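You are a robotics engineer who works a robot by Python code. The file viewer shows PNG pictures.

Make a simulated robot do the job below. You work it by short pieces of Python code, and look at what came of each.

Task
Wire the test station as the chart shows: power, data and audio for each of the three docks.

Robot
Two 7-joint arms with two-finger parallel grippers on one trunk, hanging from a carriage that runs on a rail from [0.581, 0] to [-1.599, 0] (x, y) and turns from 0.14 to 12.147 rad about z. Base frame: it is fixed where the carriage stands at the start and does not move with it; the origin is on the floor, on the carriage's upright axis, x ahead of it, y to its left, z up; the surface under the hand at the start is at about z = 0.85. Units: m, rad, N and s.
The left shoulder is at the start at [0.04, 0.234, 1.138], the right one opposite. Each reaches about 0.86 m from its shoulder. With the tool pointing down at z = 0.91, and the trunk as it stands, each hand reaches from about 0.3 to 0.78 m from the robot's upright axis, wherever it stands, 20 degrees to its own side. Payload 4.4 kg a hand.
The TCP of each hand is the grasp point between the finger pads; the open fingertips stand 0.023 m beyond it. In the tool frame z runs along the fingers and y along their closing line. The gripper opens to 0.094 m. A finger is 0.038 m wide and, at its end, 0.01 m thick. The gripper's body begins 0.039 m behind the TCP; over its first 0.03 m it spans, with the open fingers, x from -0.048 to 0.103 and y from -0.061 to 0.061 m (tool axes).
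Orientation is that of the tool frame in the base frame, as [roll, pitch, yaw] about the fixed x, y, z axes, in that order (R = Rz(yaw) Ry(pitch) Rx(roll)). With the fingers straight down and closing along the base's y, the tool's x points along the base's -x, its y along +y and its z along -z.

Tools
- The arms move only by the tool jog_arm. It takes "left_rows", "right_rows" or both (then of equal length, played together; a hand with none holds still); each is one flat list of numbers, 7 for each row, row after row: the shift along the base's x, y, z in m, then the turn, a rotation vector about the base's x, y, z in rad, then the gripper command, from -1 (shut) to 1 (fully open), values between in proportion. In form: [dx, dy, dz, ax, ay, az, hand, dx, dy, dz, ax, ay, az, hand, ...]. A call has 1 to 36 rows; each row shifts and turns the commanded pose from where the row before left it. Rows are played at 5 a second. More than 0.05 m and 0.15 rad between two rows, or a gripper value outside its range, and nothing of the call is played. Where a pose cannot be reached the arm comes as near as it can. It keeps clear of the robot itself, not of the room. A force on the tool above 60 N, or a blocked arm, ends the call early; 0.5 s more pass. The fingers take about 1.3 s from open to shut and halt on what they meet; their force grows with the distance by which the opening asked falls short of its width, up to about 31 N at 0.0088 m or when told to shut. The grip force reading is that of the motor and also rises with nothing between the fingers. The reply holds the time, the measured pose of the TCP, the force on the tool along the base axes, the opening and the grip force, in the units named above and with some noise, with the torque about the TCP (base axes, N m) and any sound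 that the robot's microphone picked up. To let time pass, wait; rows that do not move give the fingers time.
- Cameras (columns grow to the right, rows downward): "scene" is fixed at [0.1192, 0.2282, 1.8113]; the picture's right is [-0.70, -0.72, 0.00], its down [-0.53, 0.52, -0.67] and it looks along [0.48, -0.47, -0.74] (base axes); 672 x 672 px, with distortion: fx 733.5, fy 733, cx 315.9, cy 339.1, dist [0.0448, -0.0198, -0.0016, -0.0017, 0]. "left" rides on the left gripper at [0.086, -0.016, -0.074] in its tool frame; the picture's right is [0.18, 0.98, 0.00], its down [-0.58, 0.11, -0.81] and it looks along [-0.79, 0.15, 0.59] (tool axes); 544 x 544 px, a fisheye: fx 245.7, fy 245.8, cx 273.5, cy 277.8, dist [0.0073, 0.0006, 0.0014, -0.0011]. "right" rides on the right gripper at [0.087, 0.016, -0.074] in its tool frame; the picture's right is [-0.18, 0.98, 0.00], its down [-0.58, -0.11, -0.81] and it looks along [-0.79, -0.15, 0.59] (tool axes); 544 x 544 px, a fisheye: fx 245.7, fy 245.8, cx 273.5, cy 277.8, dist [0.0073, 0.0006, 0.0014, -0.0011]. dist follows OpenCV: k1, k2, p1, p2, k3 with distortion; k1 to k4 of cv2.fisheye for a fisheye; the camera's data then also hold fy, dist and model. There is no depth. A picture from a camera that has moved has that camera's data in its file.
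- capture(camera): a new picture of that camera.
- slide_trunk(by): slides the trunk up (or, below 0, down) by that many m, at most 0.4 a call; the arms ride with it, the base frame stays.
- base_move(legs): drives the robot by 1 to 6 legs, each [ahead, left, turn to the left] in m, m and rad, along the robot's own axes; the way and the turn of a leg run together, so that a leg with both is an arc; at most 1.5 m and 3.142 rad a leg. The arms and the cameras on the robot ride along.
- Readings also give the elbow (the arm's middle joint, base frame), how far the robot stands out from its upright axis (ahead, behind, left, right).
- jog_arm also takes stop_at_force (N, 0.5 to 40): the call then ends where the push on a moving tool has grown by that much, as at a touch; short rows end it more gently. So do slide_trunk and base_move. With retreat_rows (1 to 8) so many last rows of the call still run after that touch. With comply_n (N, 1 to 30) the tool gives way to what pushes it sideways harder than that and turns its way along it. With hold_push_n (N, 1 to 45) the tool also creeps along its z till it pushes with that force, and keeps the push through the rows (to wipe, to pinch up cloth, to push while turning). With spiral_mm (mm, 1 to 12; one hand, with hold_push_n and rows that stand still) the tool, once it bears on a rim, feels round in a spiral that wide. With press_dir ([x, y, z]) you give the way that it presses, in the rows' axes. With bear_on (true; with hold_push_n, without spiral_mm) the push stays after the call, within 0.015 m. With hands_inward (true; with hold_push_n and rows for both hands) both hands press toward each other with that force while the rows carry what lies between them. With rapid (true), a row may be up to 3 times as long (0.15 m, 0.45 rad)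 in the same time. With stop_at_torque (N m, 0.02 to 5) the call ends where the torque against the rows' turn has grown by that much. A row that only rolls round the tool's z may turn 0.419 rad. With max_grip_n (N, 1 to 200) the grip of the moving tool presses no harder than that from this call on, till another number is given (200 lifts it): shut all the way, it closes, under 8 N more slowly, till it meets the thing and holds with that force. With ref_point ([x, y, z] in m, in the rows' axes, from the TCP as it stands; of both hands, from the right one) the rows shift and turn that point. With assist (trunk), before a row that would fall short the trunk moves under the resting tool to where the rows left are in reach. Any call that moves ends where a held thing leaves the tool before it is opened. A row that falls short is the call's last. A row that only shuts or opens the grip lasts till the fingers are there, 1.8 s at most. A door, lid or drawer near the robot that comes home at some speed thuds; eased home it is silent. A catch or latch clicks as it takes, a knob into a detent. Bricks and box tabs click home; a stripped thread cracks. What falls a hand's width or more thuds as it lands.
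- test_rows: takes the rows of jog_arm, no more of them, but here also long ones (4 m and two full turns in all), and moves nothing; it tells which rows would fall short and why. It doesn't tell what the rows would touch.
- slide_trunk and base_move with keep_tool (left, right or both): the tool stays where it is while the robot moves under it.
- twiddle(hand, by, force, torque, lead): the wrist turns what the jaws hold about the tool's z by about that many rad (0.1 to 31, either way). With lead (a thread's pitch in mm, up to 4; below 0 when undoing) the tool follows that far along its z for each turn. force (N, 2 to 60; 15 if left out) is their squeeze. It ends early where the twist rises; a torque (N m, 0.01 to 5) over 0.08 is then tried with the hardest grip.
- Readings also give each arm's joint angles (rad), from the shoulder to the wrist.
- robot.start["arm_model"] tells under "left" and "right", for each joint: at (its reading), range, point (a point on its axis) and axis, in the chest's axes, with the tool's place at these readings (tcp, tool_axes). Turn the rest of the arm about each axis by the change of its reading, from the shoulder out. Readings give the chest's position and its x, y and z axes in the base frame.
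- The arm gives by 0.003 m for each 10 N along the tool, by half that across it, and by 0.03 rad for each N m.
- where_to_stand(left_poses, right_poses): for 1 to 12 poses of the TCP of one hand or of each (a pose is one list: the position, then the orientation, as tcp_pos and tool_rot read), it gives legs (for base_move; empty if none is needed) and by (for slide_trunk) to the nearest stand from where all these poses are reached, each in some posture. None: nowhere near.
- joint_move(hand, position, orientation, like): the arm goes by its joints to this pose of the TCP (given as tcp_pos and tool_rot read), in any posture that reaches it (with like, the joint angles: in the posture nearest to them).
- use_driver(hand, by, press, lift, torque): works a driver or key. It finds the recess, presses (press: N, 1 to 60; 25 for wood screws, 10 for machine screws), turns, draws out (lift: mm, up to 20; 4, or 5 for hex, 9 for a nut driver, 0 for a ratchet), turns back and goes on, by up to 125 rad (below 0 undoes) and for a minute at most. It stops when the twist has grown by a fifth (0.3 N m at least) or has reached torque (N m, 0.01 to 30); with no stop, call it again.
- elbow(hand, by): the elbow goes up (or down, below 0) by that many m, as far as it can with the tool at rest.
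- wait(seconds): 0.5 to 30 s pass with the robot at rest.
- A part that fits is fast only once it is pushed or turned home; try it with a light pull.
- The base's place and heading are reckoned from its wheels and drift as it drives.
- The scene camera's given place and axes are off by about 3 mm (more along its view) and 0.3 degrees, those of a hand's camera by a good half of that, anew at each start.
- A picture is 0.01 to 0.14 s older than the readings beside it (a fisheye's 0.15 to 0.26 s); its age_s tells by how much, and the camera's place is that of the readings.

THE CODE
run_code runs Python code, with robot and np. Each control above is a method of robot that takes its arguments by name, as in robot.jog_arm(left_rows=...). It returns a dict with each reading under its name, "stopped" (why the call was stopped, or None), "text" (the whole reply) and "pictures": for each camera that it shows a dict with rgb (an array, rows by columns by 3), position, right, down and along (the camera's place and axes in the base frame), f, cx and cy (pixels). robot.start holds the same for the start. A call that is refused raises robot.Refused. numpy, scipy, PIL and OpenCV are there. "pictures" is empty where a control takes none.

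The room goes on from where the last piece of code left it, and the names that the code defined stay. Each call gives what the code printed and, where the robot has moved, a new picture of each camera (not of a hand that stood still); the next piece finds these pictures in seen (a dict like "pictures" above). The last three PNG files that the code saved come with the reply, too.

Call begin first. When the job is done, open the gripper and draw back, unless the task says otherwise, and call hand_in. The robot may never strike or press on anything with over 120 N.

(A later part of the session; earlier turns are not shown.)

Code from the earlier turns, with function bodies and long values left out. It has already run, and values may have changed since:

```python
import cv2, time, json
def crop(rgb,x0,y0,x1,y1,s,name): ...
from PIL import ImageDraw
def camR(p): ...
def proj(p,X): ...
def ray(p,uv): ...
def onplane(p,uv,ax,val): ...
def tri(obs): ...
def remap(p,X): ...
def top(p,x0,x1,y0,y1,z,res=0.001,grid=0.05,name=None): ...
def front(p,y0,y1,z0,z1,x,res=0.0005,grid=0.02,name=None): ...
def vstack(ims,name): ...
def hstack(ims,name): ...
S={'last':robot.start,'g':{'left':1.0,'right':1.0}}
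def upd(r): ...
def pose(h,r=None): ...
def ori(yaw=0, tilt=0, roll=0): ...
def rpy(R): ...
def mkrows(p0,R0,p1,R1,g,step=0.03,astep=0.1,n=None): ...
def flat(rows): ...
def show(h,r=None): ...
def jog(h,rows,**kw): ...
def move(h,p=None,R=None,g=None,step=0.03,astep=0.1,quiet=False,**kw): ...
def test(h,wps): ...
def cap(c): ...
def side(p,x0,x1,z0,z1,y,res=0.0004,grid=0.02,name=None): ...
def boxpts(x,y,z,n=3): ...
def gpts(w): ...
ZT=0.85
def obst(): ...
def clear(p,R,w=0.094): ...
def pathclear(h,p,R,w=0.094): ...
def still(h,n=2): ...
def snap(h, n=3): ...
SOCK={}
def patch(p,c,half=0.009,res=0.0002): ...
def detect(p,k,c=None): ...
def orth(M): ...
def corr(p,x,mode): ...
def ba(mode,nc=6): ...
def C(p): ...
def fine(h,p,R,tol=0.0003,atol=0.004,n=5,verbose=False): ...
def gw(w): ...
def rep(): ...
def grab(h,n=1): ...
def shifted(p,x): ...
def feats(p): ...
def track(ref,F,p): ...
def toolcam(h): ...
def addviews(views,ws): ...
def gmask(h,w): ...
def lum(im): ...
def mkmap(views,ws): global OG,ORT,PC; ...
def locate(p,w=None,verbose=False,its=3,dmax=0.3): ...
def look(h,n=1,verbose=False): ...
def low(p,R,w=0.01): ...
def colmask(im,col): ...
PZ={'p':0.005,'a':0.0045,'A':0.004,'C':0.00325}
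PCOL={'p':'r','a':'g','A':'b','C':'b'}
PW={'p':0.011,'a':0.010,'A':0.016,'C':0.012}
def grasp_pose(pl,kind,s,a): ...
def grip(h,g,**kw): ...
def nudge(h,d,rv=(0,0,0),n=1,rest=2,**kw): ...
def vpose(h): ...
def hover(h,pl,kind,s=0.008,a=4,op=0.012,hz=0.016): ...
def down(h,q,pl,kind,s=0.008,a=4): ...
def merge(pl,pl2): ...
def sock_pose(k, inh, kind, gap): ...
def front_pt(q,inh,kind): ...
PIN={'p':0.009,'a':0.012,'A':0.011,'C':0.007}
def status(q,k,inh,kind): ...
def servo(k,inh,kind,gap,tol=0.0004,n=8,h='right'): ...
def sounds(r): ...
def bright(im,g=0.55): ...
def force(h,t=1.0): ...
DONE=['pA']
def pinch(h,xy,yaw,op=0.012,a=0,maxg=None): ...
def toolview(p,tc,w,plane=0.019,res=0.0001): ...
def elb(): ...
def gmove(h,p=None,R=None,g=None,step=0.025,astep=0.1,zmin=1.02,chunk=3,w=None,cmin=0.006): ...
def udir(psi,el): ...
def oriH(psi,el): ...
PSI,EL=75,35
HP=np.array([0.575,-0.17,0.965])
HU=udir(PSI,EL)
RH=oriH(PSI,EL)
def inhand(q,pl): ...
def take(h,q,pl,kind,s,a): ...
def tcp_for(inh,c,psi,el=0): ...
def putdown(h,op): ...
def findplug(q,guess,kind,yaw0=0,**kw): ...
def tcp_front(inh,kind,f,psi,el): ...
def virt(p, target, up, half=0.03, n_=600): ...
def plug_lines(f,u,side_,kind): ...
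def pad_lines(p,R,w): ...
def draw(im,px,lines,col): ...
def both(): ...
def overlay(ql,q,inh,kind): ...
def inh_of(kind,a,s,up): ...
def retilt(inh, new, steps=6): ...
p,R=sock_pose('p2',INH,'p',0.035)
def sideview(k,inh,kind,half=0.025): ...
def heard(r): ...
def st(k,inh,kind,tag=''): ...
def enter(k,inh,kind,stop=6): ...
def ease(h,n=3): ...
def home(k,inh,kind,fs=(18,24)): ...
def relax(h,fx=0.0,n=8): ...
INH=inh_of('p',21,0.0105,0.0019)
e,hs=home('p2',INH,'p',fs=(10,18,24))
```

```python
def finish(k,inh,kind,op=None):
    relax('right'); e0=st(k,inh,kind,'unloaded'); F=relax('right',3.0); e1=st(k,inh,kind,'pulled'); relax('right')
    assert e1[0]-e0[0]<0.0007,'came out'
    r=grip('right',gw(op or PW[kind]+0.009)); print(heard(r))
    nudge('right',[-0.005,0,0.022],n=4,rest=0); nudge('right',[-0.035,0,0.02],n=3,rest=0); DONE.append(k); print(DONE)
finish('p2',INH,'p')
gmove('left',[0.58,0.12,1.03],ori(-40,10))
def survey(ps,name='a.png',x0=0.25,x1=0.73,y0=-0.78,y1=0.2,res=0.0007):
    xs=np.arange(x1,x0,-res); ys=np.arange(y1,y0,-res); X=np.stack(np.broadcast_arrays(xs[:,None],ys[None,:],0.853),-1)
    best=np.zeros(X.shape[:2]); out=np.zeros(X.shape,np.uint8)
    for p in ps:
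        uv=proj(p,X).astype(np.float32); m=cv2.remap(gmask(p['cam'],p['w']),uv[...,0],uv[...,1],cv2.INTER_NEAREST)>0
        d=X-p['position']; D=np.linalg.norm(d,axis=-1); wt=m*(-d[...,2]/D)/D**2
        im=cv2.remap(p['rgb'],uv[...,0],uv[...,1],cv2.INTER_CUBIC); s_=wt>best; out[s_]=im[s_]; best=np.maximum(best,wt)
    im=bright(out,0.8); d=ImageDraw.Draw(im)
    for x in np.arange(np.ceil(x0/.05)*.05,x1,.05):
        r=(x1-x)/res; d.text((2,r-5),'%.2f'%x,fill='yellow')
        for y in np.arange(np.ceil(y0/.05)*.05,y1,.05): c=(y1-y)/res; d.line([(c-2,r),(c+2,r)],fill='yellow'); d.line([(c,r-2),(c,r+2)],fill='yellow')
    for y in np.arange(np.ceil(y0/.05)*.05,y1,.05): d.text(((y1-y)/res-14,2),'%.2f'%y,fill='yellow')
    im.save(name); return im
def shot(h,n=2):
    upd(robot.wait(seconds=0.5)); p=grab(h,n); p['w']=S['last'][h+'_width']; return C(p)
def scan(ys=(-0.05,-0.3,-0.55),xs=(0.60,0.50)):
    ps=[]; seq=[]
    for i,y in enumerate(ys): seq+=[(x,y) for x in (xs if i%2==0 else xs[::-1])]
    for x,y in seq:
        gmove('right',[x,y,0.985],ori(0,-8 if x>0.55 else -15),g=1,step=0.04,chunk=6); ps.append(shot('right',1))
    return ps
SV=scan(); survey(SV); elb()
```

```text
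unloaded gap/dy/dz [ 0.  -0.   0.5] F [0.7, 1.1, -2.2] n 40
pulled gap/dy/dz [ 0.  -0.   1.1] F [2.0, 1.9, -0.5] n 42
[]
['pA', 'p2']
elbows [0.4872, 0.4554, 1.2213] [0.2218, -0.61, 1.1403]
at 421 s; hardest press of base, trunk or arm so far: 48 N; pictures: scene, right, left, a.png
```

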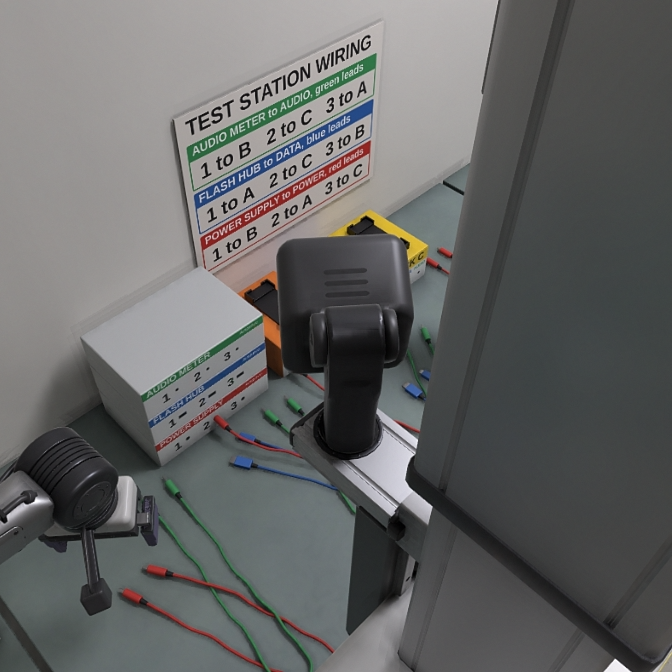

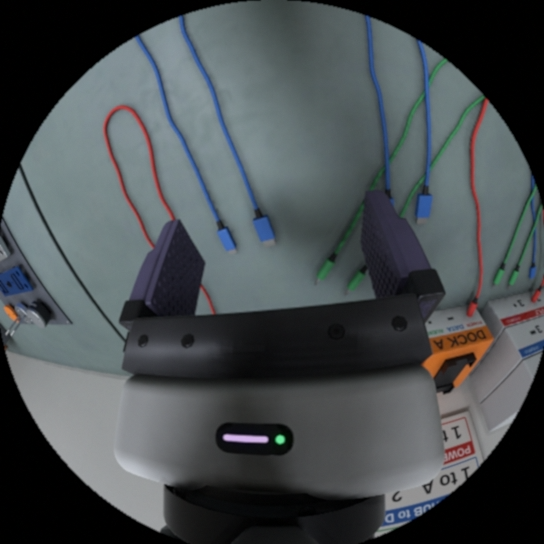

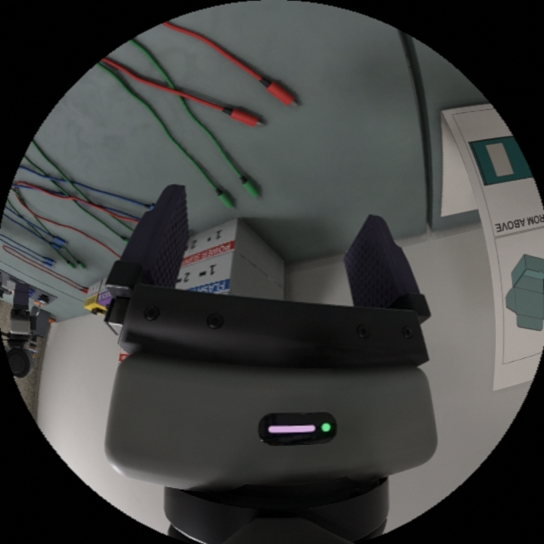

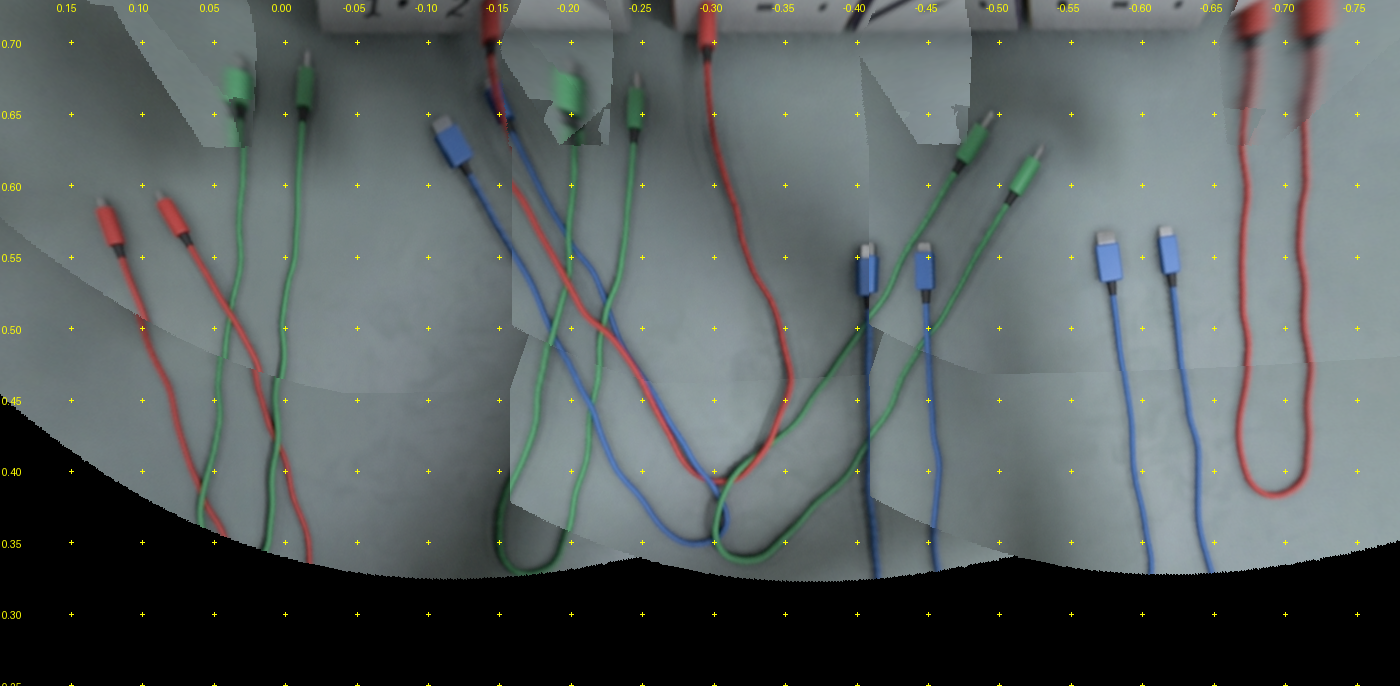

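```python
PIN['p']=0.009
gmove('left',[0.52,0.33,1.12],ori(-30,10),step=0.04)
def spot(h,guess,kind,yaw0,hz=0.935):
    # steep look at a plug from just ahead of it
    u=udir(yaw0,0); p=np.array([guess[0],guess[1],hz])+u*0.035; R=ori(yaw0,0)
    while clear(p,R,0.06)[0][0]<0.012: p[0]-=0.005
    p0,_=pose(h)
    if np.linalg.norm(p0[:2]-p[:2])>0.08: gmove(h,[p[0]-0.01,p[1],max(0.985,hz)],R,g=gw(0.06),step=0.04,chunk=5)
    gmove(h,p,R,g=gw(0.06)); q=look(h,2); pl,im=findplug(q,guess,kind,yaw0); print(pl,'n',q.get('n')); return pl,im
pl,im=spot('right',(0.580,0.078),'p',28); elb()
q,pl2,im2=hover('right',pl,'p',s=0.009,a=4); print(pl2,q.get('n')); elb(); hstack([im,im2],'a.png')
```

```text
{'c': array([0.5772, 0.0803, 0.855 ]), 'yaw': 31.0, 'L': 0.0286, 'W': 0.0113} n 55
elbows [0.2994, 0.5935, 1.1939] [0.5725, -0.2306, 1.0885]
{'c': array([0.5761, 0.0798, 0.855 ]), 'yaw': 32.0, 'L': 0.0288, 'W': 0.0112} 52
elbows [0.3009, 0.5937, 1.1927] [0.5656, -0.2629, 1.0626]
at 433 s; hardest press of base, trunk or arm so far: 48 N; pictures: scene, right, left, a.png
```

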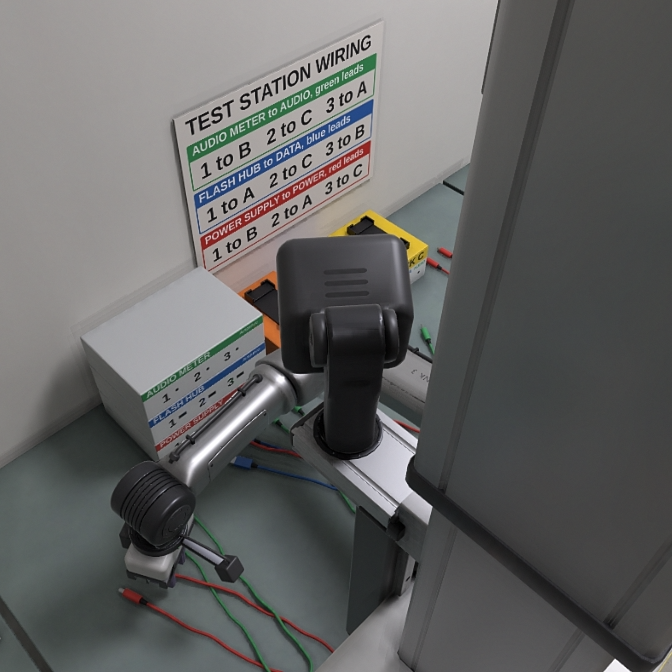

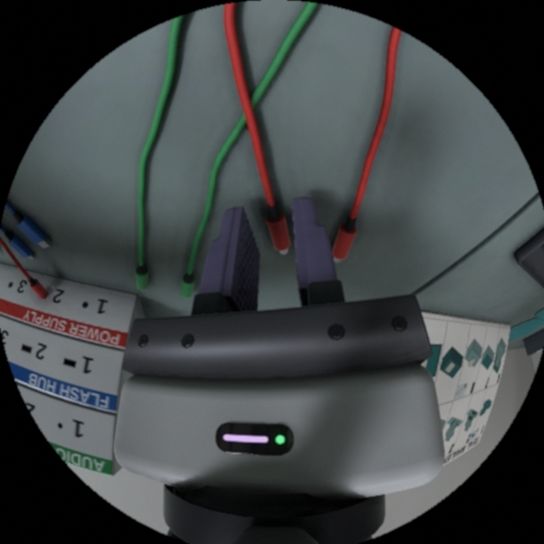

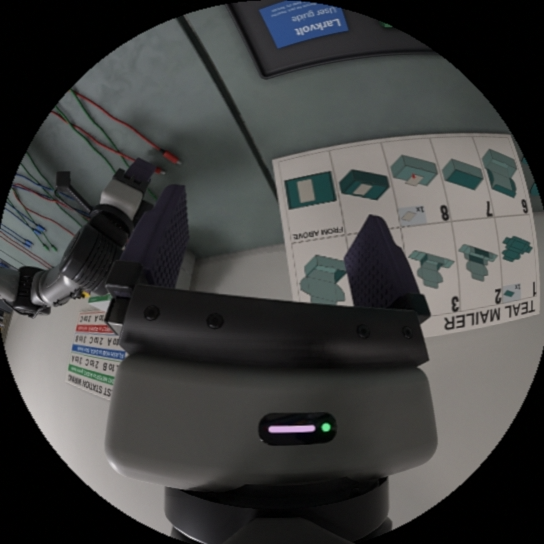

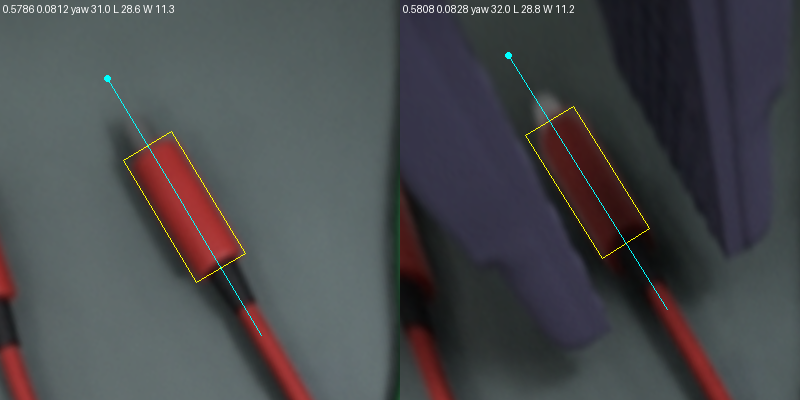

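```python
def carry(h,p,R,stop=4,step=0.02):
    c=pathclear(h,p,R,0.02); assert c[0]>0.004,c
    p0,R0=pose(h); rows=mkrows(p0,R0,p,R,S['g'][h],step,0.06)
    for i in range(0,len(rows),6):
        r=jog(h,rows[i:i+6],stop_at_force=stop); assert not r['stopped'],r['stopped']
        if r[h+'_elbow'][2]<1.02: r=upd(robot.elbow(hand=h,by=0.07)); print('elbow raised',r[h+'_elbow'])
    print('carried; F',force(h,0.6)[0],'w',S['last'][h+'_width'])
pl=merge(pl,pl2)
INH=take('right',q,pl,'p',0.009,4)
nudge('right',[0,0,0.045],n=4)
carry('right',*tcp_for(INH,[0.585,-0.2,0.91],-30))
carry('right',*tcp_for(INH,[0.62,-0.40,0.90],-20))
p,R=sock_pose('pB',INH,'p',0.03); carry('right',p+[0,0,0.005],R); elb()
```

```text
STOPPED stopped in row 8 (right hand): the force on the tool changed by as much as was asked; the commanded pose now lies on the row's line, as far along as the tool got
down: tcp err mm [-1.2  0.5 -0.7] n 45 F [-0.1, -0.3, 1.2]
right p [0.5611, 0.0704, 0.8744] rot [-3.141, 0.063, -2.599] F [0.1, 0.0, -0.3] w 0.0098 gf 31.2 stop None
in hand c mm [-16.2   0.   19.6] tilt 3.7 lowest 0.8493
carried; F [ 0.   0.6 -0.4] w 0.0098
carried; F [ 1.   0.  -0.2] w 0.0098
carried; F [ 0.9 -0.6  0. ] w 0.0098
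elbows [0.2982, 0.5934, 1.1973] [0.3545, -0.5724, 1.1005]
at 466 s; hardest press of base, trunk or arm so far: 48 N; pictures: scene, right
```

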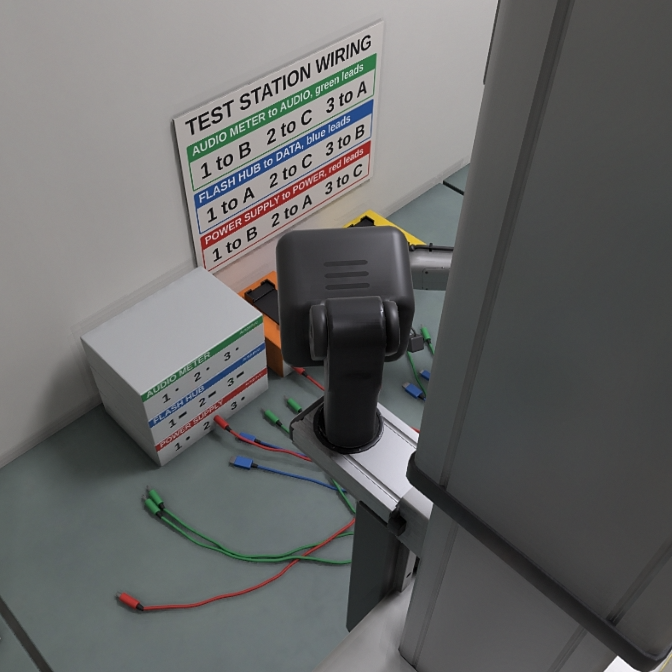

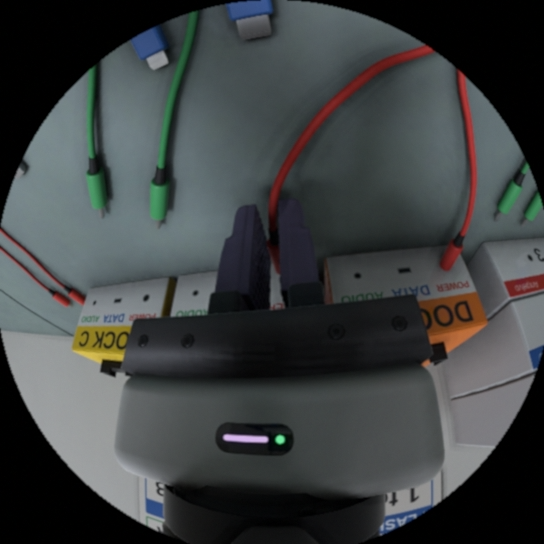

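```python
INH['c']=INH['c']+ori(0,3.7).T@np.array([0,0,0.8493+0.0002-ZT])
def take(h,q,pl,kind,s,a):
    qd=down(h,q,pl,kind,s,a); grip(h,-1); qg=look(h,2); show(h)
    lo=low(qg['tcp'],qg['R']); pl=dict(pl); pl['c']=pl['c'].copy()
    if abs(lo-ZT)<0.0013: pl['c'][2]=lo+PZ[kind]+0.0002
    else: print('NOT ON BENCH?')
    inh=inhand(qg,pl); print('in hand c mm',np.round(inh['c']*1000,1),'tilt %.1f'%np.degrees(np.arctan2(inh['u'][2],-inh['u'][0])),'lowest %.4f'%lo); return inh
e,hs=enter('pB',INH,'p')
if e[0]<0.0075:
    e,hs=home('pB',INH,'p',fs=(10,18,24))
    if hs: finish('pB',INH,'p')
```

```text
servo gap/dy/dz mm [29.03  0.77  6.07] rot mrad [-2.  4. -2.] n 44
  servo gap/dy/dz mm [11.44  0.69 -0.6 ] rot mrad [-2.  4. -2.] n 52
  servo gap/dy/dz mm [11.54  0.6  -0.62] rot mrad [-2.  4. -2.] n 52
  servo gap/dy/dz mm [11.5  -0.78  0.34] rot mrad [-2.  4. -2.] n 51
  servo gap/dy/dz mm [12.3  -0.04  0.21] rot mrad [-2.  4. -2.] n 52
  servo gap/dy/dz mm [10.41  0.09  0.3 ] rot mrad [-3.  5. -3.] n 52
STOPPED stopped in row 8 (right hand): the force on the tool changed by as much as was asked; the commanded pose now lies on the row's line, as far along as the tool got
[]
entered gap/dy/dz [6.9 0.1 0.3] F [-2.1, 1.8, 0.7] n 56
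10 []
pressed gap/dy/dz [5.9 0.1 0.3] F [-10.1, 1.4, 4.0] n 59
18 ['heard: snap']
pressed gap/dy/dz [1.2 0.1 0.1] F [-17.8, 2.2, 3.6] n 66
unloaded gap/dy/dz [1.2 0.2 0.2] F [-2.2, -1.1, 0.2] n 65
pulled gap/dy/dz [1.2 0.1 0.2] F [1.2, 1.8, -0.1] n 65
[]
['pA', 'p2', 'pB']
at 504 s; hardest press of base, trunk or arm so far: 48 N; pictures: scene, right
```

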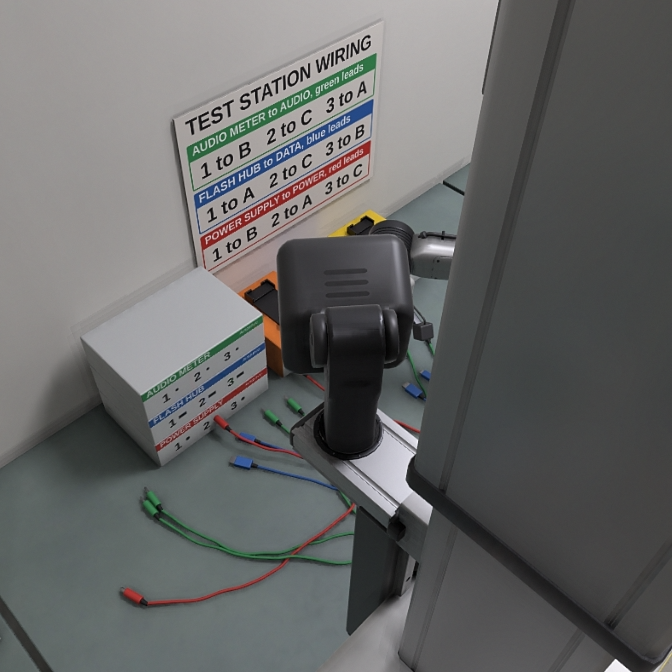

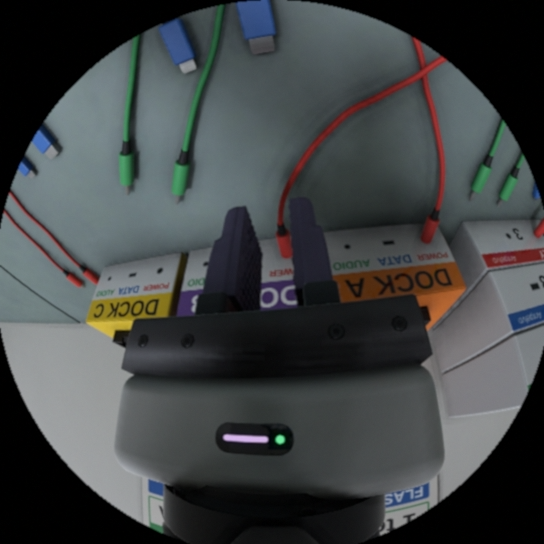

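```python
sc=seen['scene']; a_=onplane(sc,(124,591),2,0.855); b_=onplane(sc,(140,601),2,0.855); g_=(a_+b_)/2; y_=np.degrees(np.arctan2(*(a_-b_)[[1,0]])); print(g_,y_)
gmove('right',[0.60,-0.40,0.99],ori(0,0),g=gw(0.06))
pl,im=spot('right',g_[:2],'p',y_); elb()
q,pl2,im2=hover('right',pl,'p',s=0.010,a=2); print(pl2,q.get('n')); elb(); hstack([im,im2],'a.png')
```

```text
[0.5777 0.1236 0.855 ] 15.741814258149091
{'c': array([0.5697, 0.1228, 0.855 ]), 'yaw': 17.2, 'L': 0.0287, 'W': 0.0113} n 36
elbows [0.2974, 0.5902, 1.1958] [0.5672, -0.1899, 1.0845]
{'c': array([0.5706, 0.1235, 0.855 ]), 'yaw': 16.1, 'L': 0.0307, 'W': 0.0113} 12
elbows [0.2974, 0.5902, 1.1958] [0.565, -0.2151, 1.0526]
at 513 s; hardest press of base, trunk or arm so far: 48 N; pictures: scene, right, a.png
```

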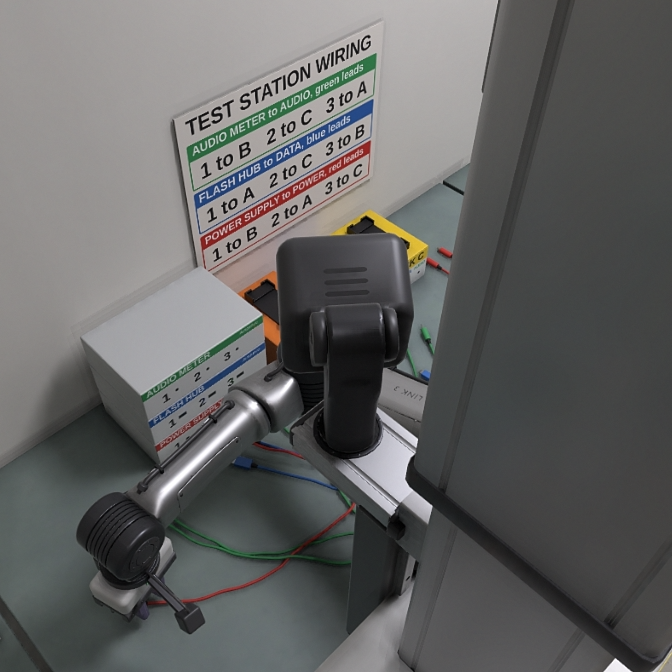

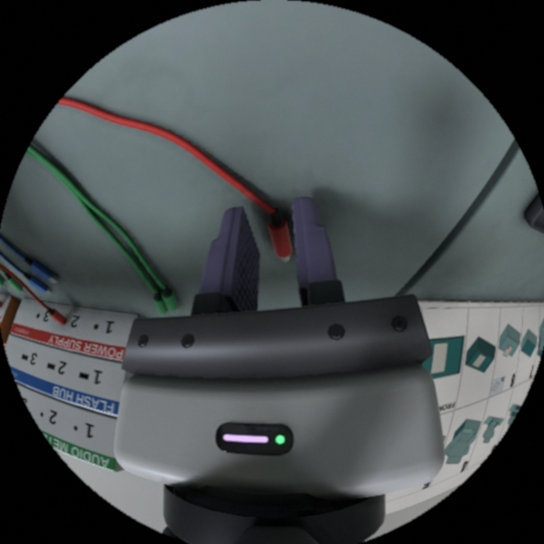

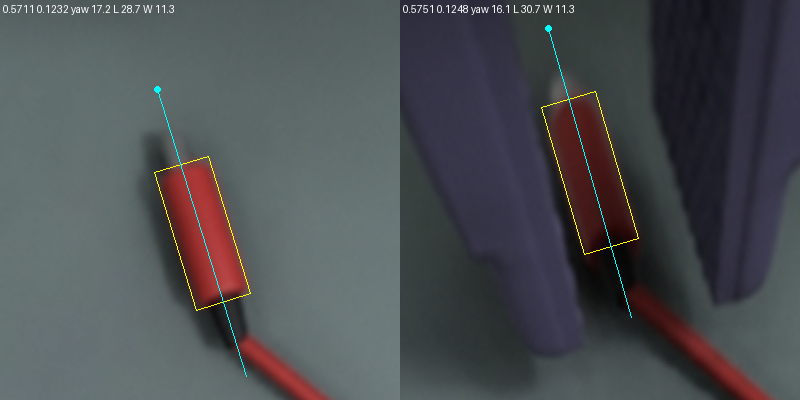

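```python
def color_offset(p,f,u,side_,kind,up,half=0.02,seg=(0,1)):
    # offset (right, down; m) of the coloured body from its predicted outline
    im,px=virt(p,f-u*0.008,up,half); a=np.asarray(im).astype(float); a=(255*(a/255)**(1/0.7))
    L=plug_lines(f,u,side_,kind); m0=np.zeros((600,600),np.uint8); cv2.fillConvexPoly(m0,cv2.convexHull(np.vstack([px(L[0]),px(L[1])]).astype(np.int32)),1)
    m=colmask(cv2.GaussianBlur(a,(0,0),3),PCOL[kind]).astype(np.uint8)&cv2.dilate(m0,np.ones((121,121),np.uint8))
    return m,m0,im,px
def meet(inh,kind,hp):
    global HP
    HP=np.array(hp,float)
    gmove('left',[0.58,HP[1]+0.22,1.08],ori(-80,35),g=gw(0.03),step=0.04); gmove('left',HP+HU*0.13,RH)
    gmove('left',HP+HU*(0.023+0.025),RH,step=0.015); elb()
    ql,q=both(); return overlay(ql,q,inh,kind)
grip('right',gw(0.028)); pl=merge(pl,pl2)
INH=take('right',q,pl,'p',0.010,2)
nudge('right',[0,0,0.045],n=4)
hp=[0.575,-0.07,0.965]
carry('right',*tcp_front(INH,'p',[0.59,-0.02,0.93],50,15)); carry('right',*tcp_front(INH,'p',hp,PSI,EL)); elb()
hstack(meet(INH,'p',hp),'a.png')
```

```text
STOPPED stopped in row 9 (right hand): the force on the tool changed by as much as was asked; the commanded pose now lies on the row's line, as far along as the tool got
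down: tcp err mm [ 1.  -1.1  0.3] n 11 F [-0.5, 0.4, 0.3]
right p [0.5541, 0.117, 0.8754] rot [-3.139, 0.032, -2.84] F [-0.6, 0.0, 0.4] w 0.0095 gf 31.1 stop None
in hand c mm [-16.2   0.   19.1] tilt 2.0 lowest 0.8506
carried; F [ 0.2 -0.4 -0.9] w 0.0095
carried; F [0.5 0.  0.4] w 0.0095
elbows [0.299, 0.593, 1.1927] [0.447, -0.5101, 1.0838]
elbows [0.5332, 0.4033, 1.1354] [0.4467, -0.5103, 1.0904]
plug front in left tool mm [-1.2  1.3 45.5] axis [-0.003 -0.002 -1.   ]
at 546 s; hardest press of base, trunk or arm so far: 48 N; pictures: scene, right, left, a.png
```

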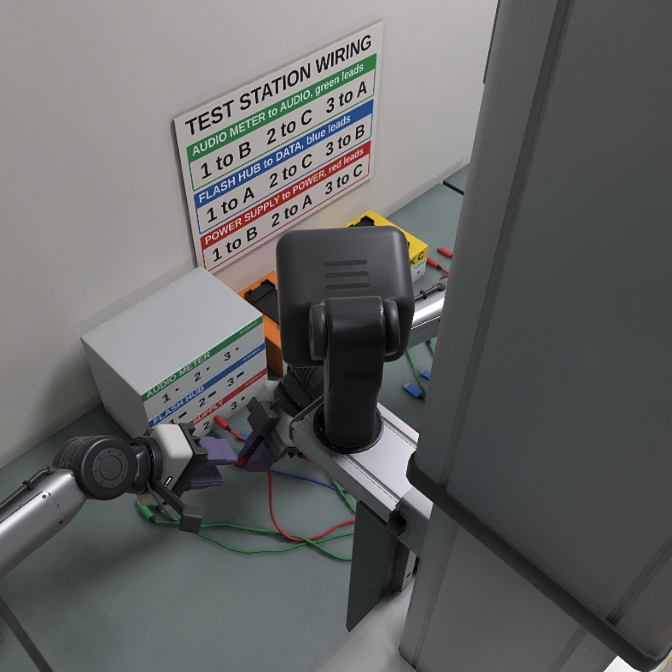

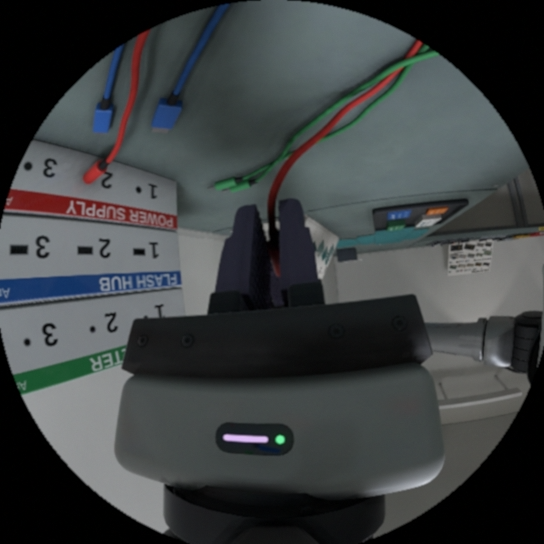

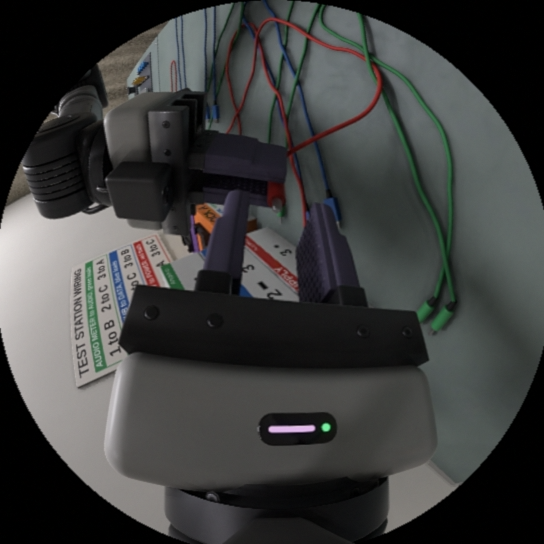

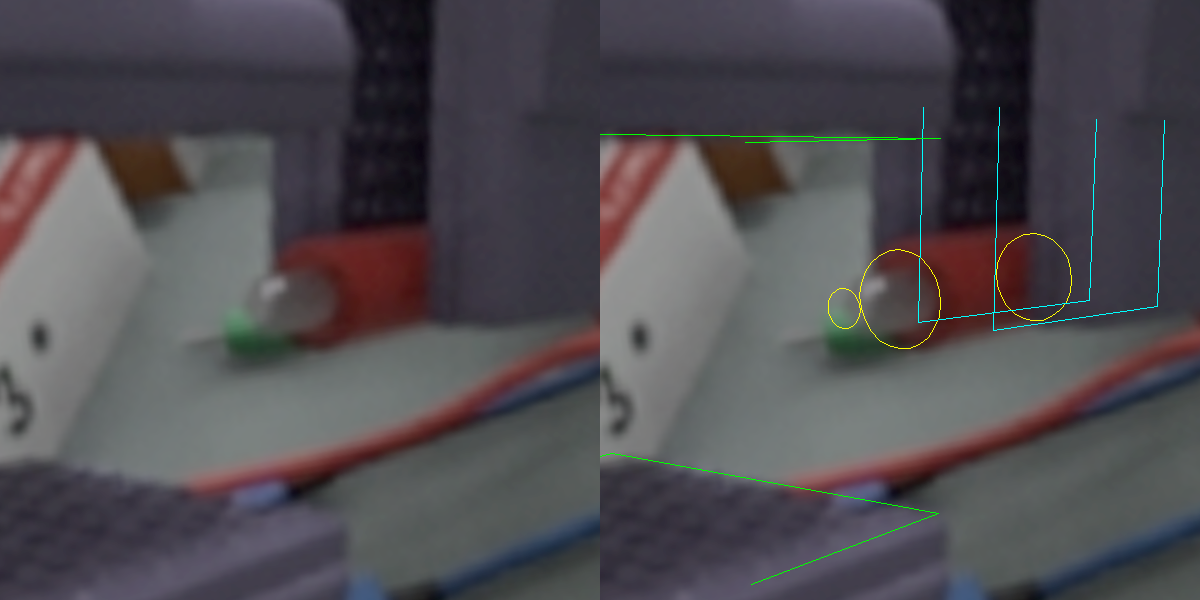

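```python
def hold_and_tilt(inh,kind,d,new,opL,opR):
    grip('left',gw(opL)); r=nudge('left',RH@np.array(d),n=12,rest=1,stop_at_force=3)
    if r['stopped']: nudge('left',HU*0.0015)
    ql,q=both(); o1=overlay(ql,q,inh,kind)[1]
    grip('left',-1); show('left'); show('right'); wl=S['last']['left_width']
    assert abs(wl-2*PZ[kind])<0.0016,'left grip width'
    grip('right',gw(opR)); retilt(inh,new); show('left')
    return o1
def rightview(new,kind):
    ql,q=both(); f,u=front_pt(q,new,kind); im,px=virt(q,f-u*0.013,q['R']@[0,0,-1.],0.02)
    a=255*(np.asarray(im)/255.)**(1/0.7); m=colmask(cv2.GaussianBlur(a,(0,0),3),PCOL[kind])
    L=plug_lines(f,u,q['R'][:,1],kind); m0=np.zeros((600,600),np.uint8); cv2.fillConvexPoly(m0,cv2.convexHull(np.vstack([px(L[0]),px(L[1])]).astype(np.int32)),1)
    rows=slice(250,290); off=(np.nonzero(m[rows])[1].mean()-np.nonzero(m0[rows])[1].mean())/15000
    draw(im,px,L,'yellow'); print('plug lies %.1f mm to the right'%(off*1000)); return off,im
NEW=inh_of('p',21,0.0105,0.001)
o1=hold_and_tilt(INH,'p',[0,0.0006,0.031],NEW,0.022,0.026)
off,im=rightview(NEW,'p'); hstack([o1,im],'a.png')
```

```text
plug front in left tool mm [-0.8 -1.4 15.3] axis [-0.002 -0.003 -1.   ]
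left p [0.578, -0.0563, 0.9744] rot [-2.179, 0.007, 2.878] F [0.6, -1.2, 1.6] w 0.0096 gf 31.1 stop None
right p [0.5662, -0.1028, 0.9642] rot [-3.14, 0.641, -1.835] F [0.8, 0.6, -1.1] w 0.0095 gf 31.2 stop None
left p [0.5796, -0.0566, 0.9747] rot [-2.178, 0.007, 2.878] F [0.6, -0.1, -0.3] w 0.0096 gf 31.2 stop None
plug lies -0.2 mm to the right
at 556 s; hardest press of base, trunk or arm so far: 48 N; pictures: scene, right, left, a.png
```

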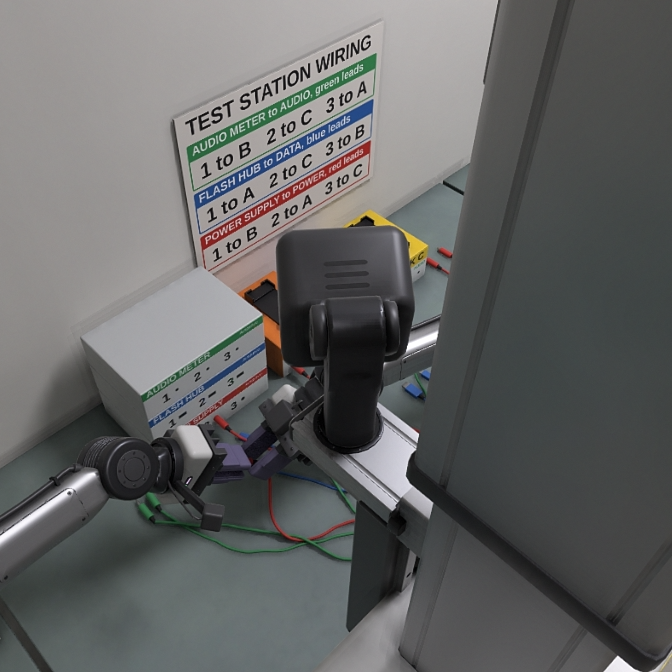

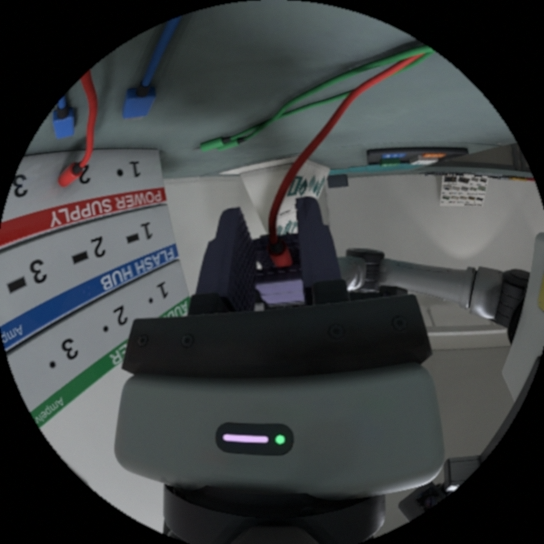

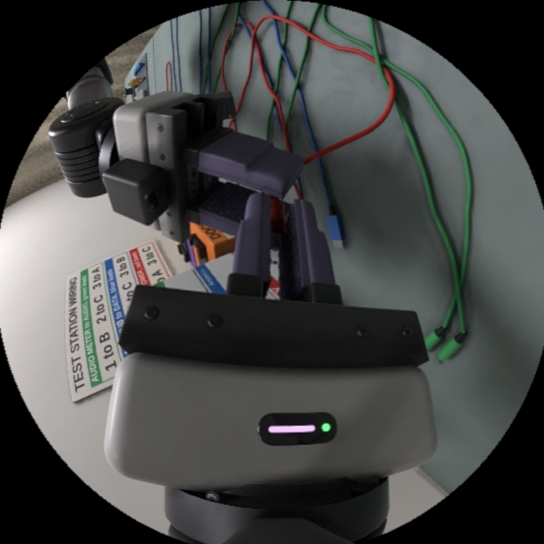

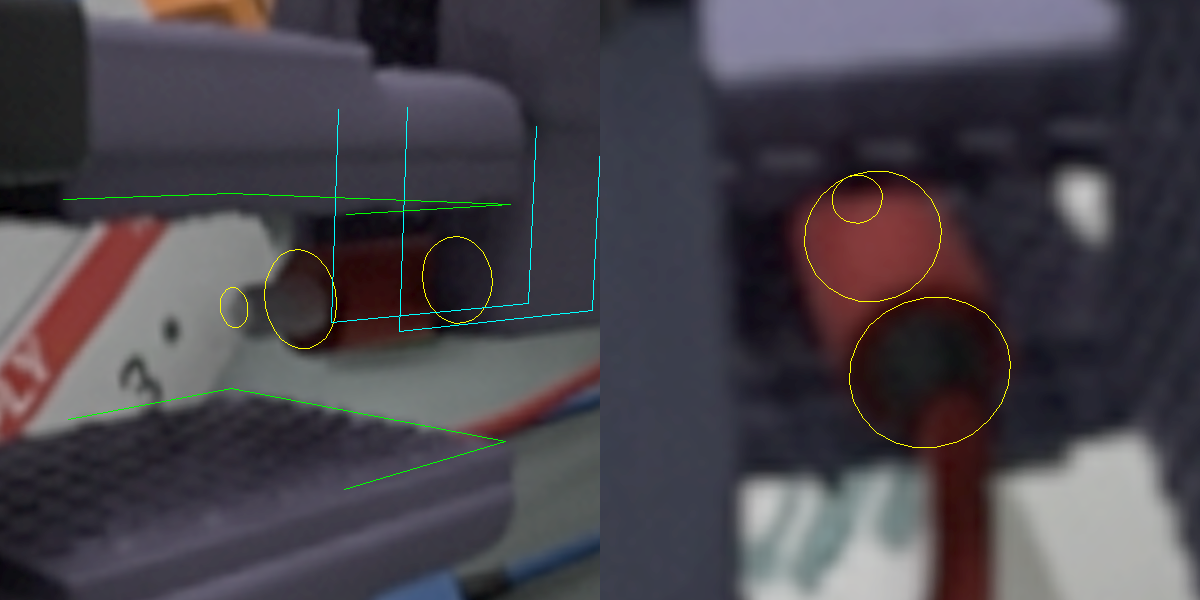

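```python
def regrab(off,kind):
    p0,R0=pose('right')
    if abs(off)>0.0008: nudge('right',R0@np.array([0,-off,0]))
    grip('right',-1); show('right'); assert abs(S['last']['right_width']-(PW[kind]-0.001))<0.0018,'right grip width'
    grip('left',gw(0.03)); nudge('left',HU*0.03,n=4,rest=0)
    gmove('left',HP+HU*0.13,RH); gmove('left',[0.60,HP[1]+0.20,1.03],ori(-80,35),g=1,step=0.04)
def to_rack(k,inh,kind,lz=None):
    p,R=sock_pose(k,inh,kind,0.035); print(clear(*sock_pose(k,inh,kind,-0.001),0.02))
    carry('right',p+[-0.015,0,0.02],R); carry('right',p,R); elb()
    gmove('left',[0.635,SOCK[k][1]+0.13,lz or SOCK[k][2]+0.05],ori(-78,30)); elb()
    servo(k,inh,kind,PIN[kind]+0.007,tol=0.001,n=3)
    return sideview(k,inh,kind)
regrab(off,'p'); INH=inh_of('p',21,0.0105,0.0012)
hstack(to_rack('p1',INH,'p'),'a.png')
```

```text
right p [0.566, -0.1056, 0.956] rot [-3.135, 0.976, -1.834] F [1.9, 0.0, -1.6] w 0.0099 gf 31.3 stop None
[(0.0061, 'box', 'rack'), (0.009, 'finger', 'table'), (0.0095, 'finger', 'rack')]
elbow raised [0.5068, -0.4457, 1.0895]
carried; F [-0.3  0.5 -0.2] w 0.0099
carried; F [-0.4 -0.2  0.4] w 0.0099
elbows [0.4464, 0.5139, 1.1467] [0.5331, -0.3957, 1.0752]
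elbows [0.5097, 0.4381, 1.1067] [0.5317, -0.3919, 1.0774]
  servo gap/dy/dz mm [35.69  1.24 -0.48] rot mrad [-5.  1. -4.] n 7
  servo gap/dy/dz mm [15.53  0.49 -0.  ] rot mrad [-5. -1. -4.] n 11
locate n 9 med px 0.08 tcp shift mm [ 0.4 -0.8 -0.6] rot mrad [-3.2  2.7  3.7]
locate n 11 med px 0.06 tcp shift mm [ 1.1  0.  -0.8] rot mrad [0.5 0.2 0.5]
status mm [15.7  0.5 -0.1]
at 583 s; hardest press of base, trunk or arm so far: 48 N; pictures: scene, right, left, a.png
```

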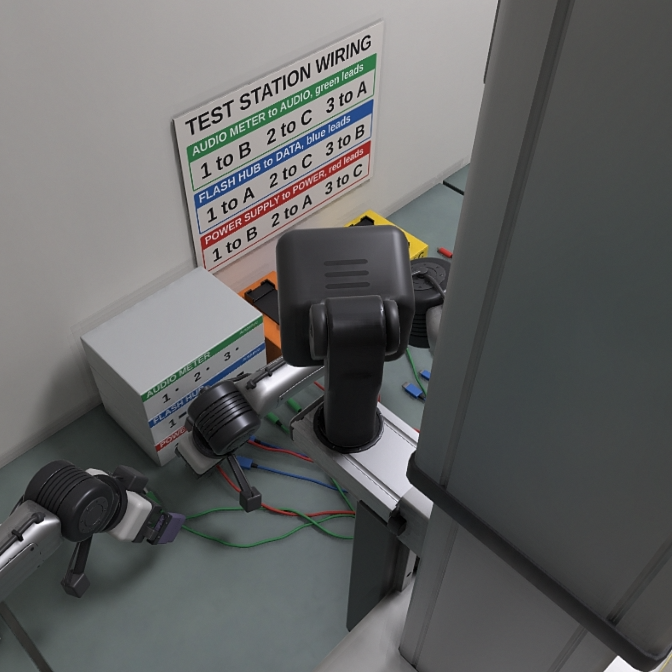

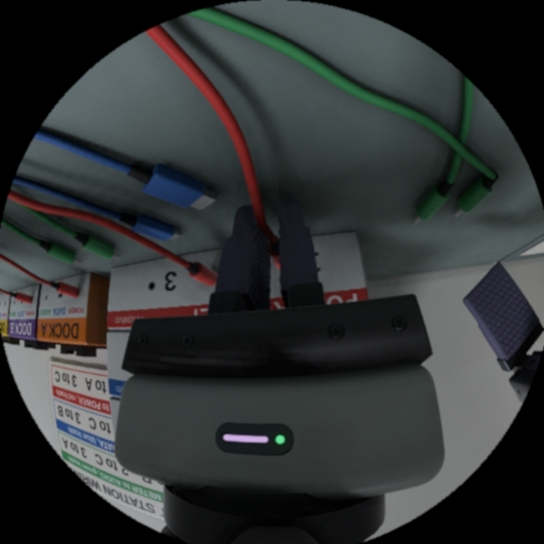

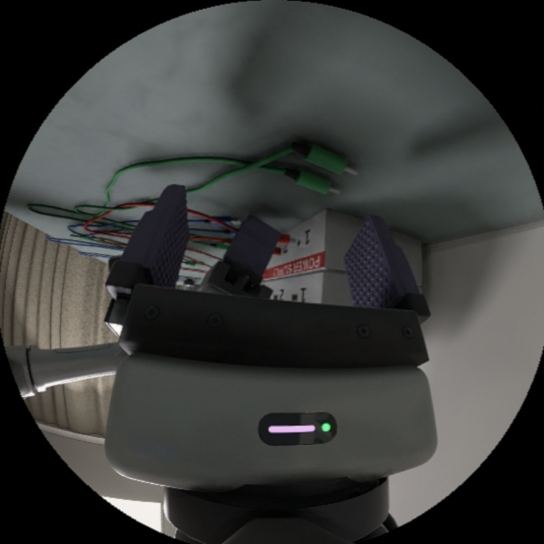

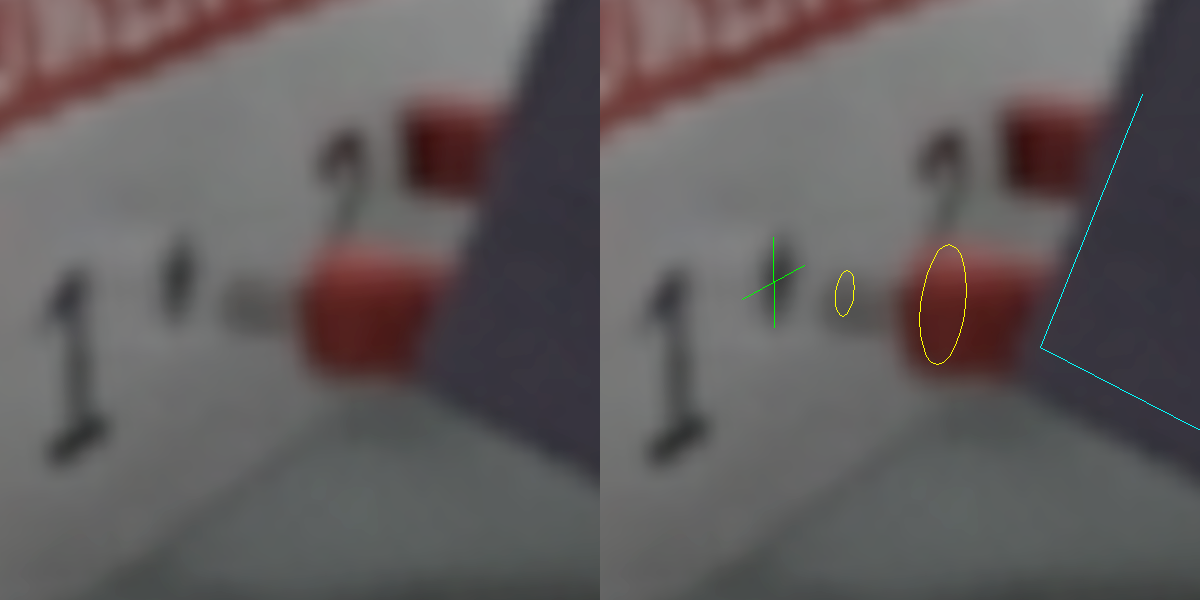

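```python
INH=inh_of('p',21,0.0123,-0.0002)
e,hs=enter('p1',INH,'p')
if e[0]<0.0072:
    e,hs=home('p1',INH,'p',fs=(10,18,24))
    if hs: hstack(sideview('p1',INH,'p'),'a.png'); finish('p1',INH,'p')
else: hstack(sideview('p1',INH,'p'),'a.png')
```

```text
servo gap/dy/dz mm [13.88  0.48 -1.46] rot mrad [-5. -1. -4.] n 11
  servo gap/dy/dz mm [10.01 -0.85 -1.11] rot mrad [-3.  2. -1.] n 13
  servo gap/dy/dz mm [10.71 -0.59  0.06] rot mrad [-4.  1. -3.] n 14
  servo gap/dy/dz mm [11.44  0.09 -0.  ] rot mrad [-5. -1. -3.] n 14
STOPPED stopped in row 4 (right hand): the force on the tool changed by as much as was asked; the commanded pose now lies on the row's line, as far along as the tool got
[]
entered gap/dy/dz [ 9.4  0.1 -0.4] F [-0.4, -0.1, -0.1] n 13
locate n 9 med px 0.10 tcp shift mm [ 0.3 -0.7 -0.6] rot mrad [-3.2  2.4  4. ]
locate n 13 med px 0.06 tcp shift mm [ 0.1  1.3 -0.8] rot mrad [0.8 0.6 0.4]
status mm [9.9 0.3 0.7]
at 590 s; hardest press of base, trunk or arm so far: 48 N; pictures: scene, right, a.png
```

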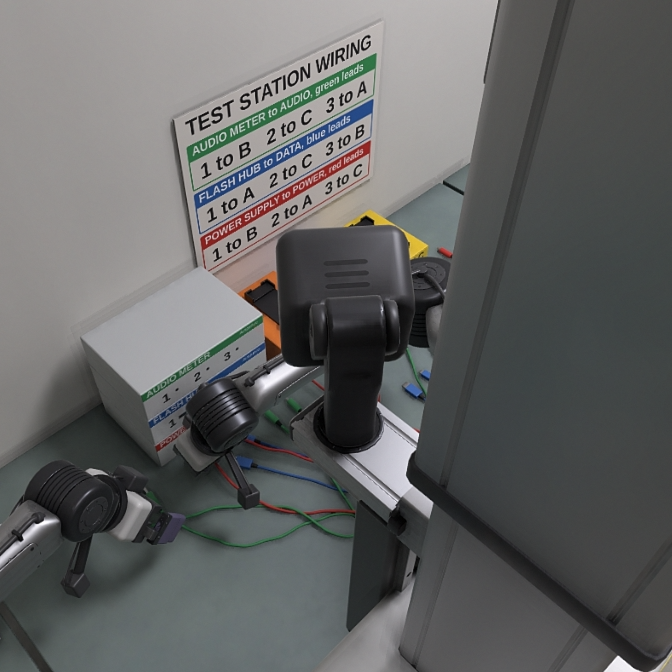

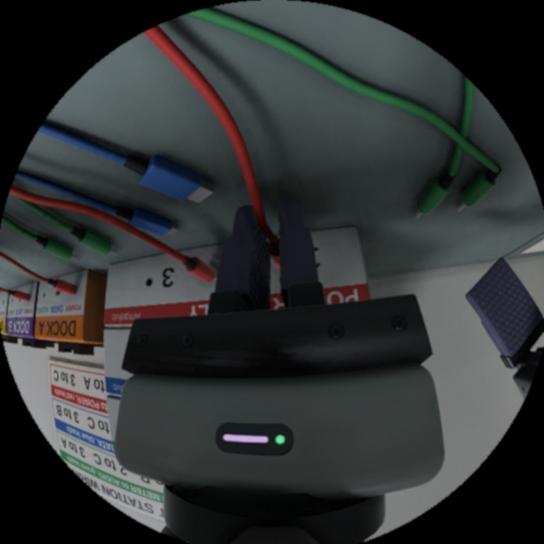

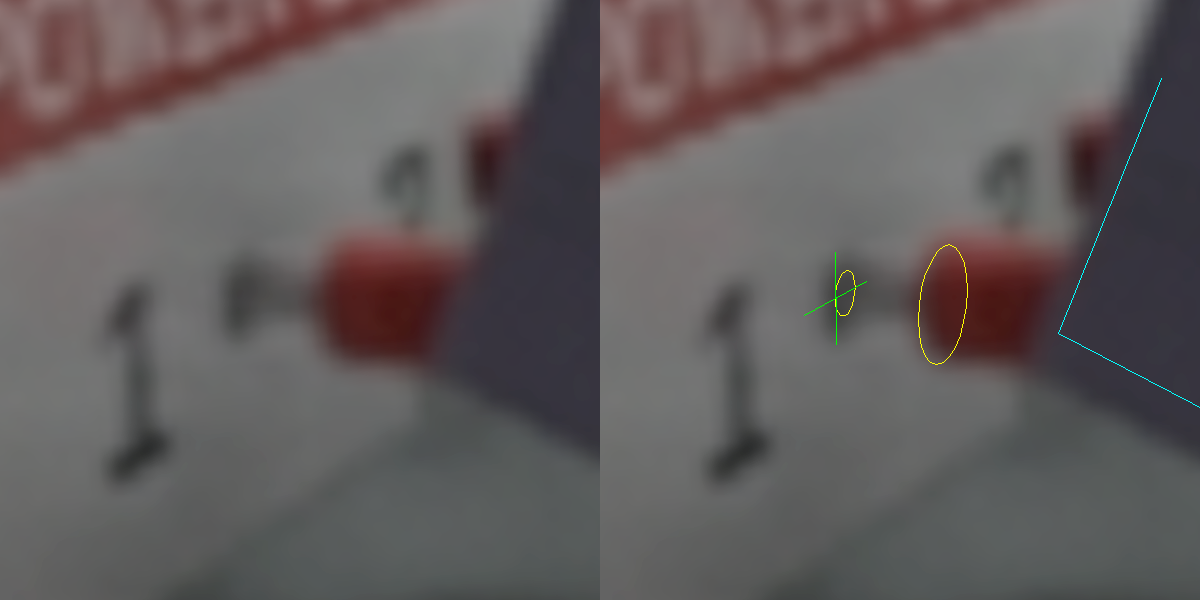

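```python
INH=inh_of('p',21,0.0123,0.0002)
nudge('right',[0,0,-0.0008]); st('p1',INH,'p')
r=jog('right',[[0,0,0,0,0,0,-1]]*5,hold_push_n=12,spiral_mm=2,press_dir=[1,0,0]); print(sounds(r)); e=st('p1',INH,'p')
hstack(sideview('p1',INH,'p'),'a.png')
```

```text
gap/dy/dz [10.   0.3 -0.1] F [-0.7, 0.5, -0.1] n 13
STOPPED stopped in row 5 (right hand): it sank and bears again, or is held from two sides; the commanded pose is now the measured one
['the right tool went since the first touch: [0.0064, -0.0001, 0.0014]', 'heard: snap', 'hardest press of base, trunk or arm so far: 48 N', 'stops so far: 1', 'stopped in row 5 (right hand): it sank and bears again, or is held from two sides; the commanded pose is now the measured one']
 gap/dy/dz [ 0.7 -0.2  0.1] F [-2.0, -1.2, -0.1] n 18
locate n 8 med px 0.06 tcp shift mm [ 0.6 -1.5  0.3] rot mrad [-3.   2.2  7.4]
locate n 18 med px 0.08 tcp shift mm [-0.7  0.7  0.9] rot mrad [-0.3  0.1 -2.6]
status mm [ 0.7 -0.2  0.1]
at 601 s; hardest press of base, trunk or arm so far: 48 N; pictures: scene, right, a.png
```

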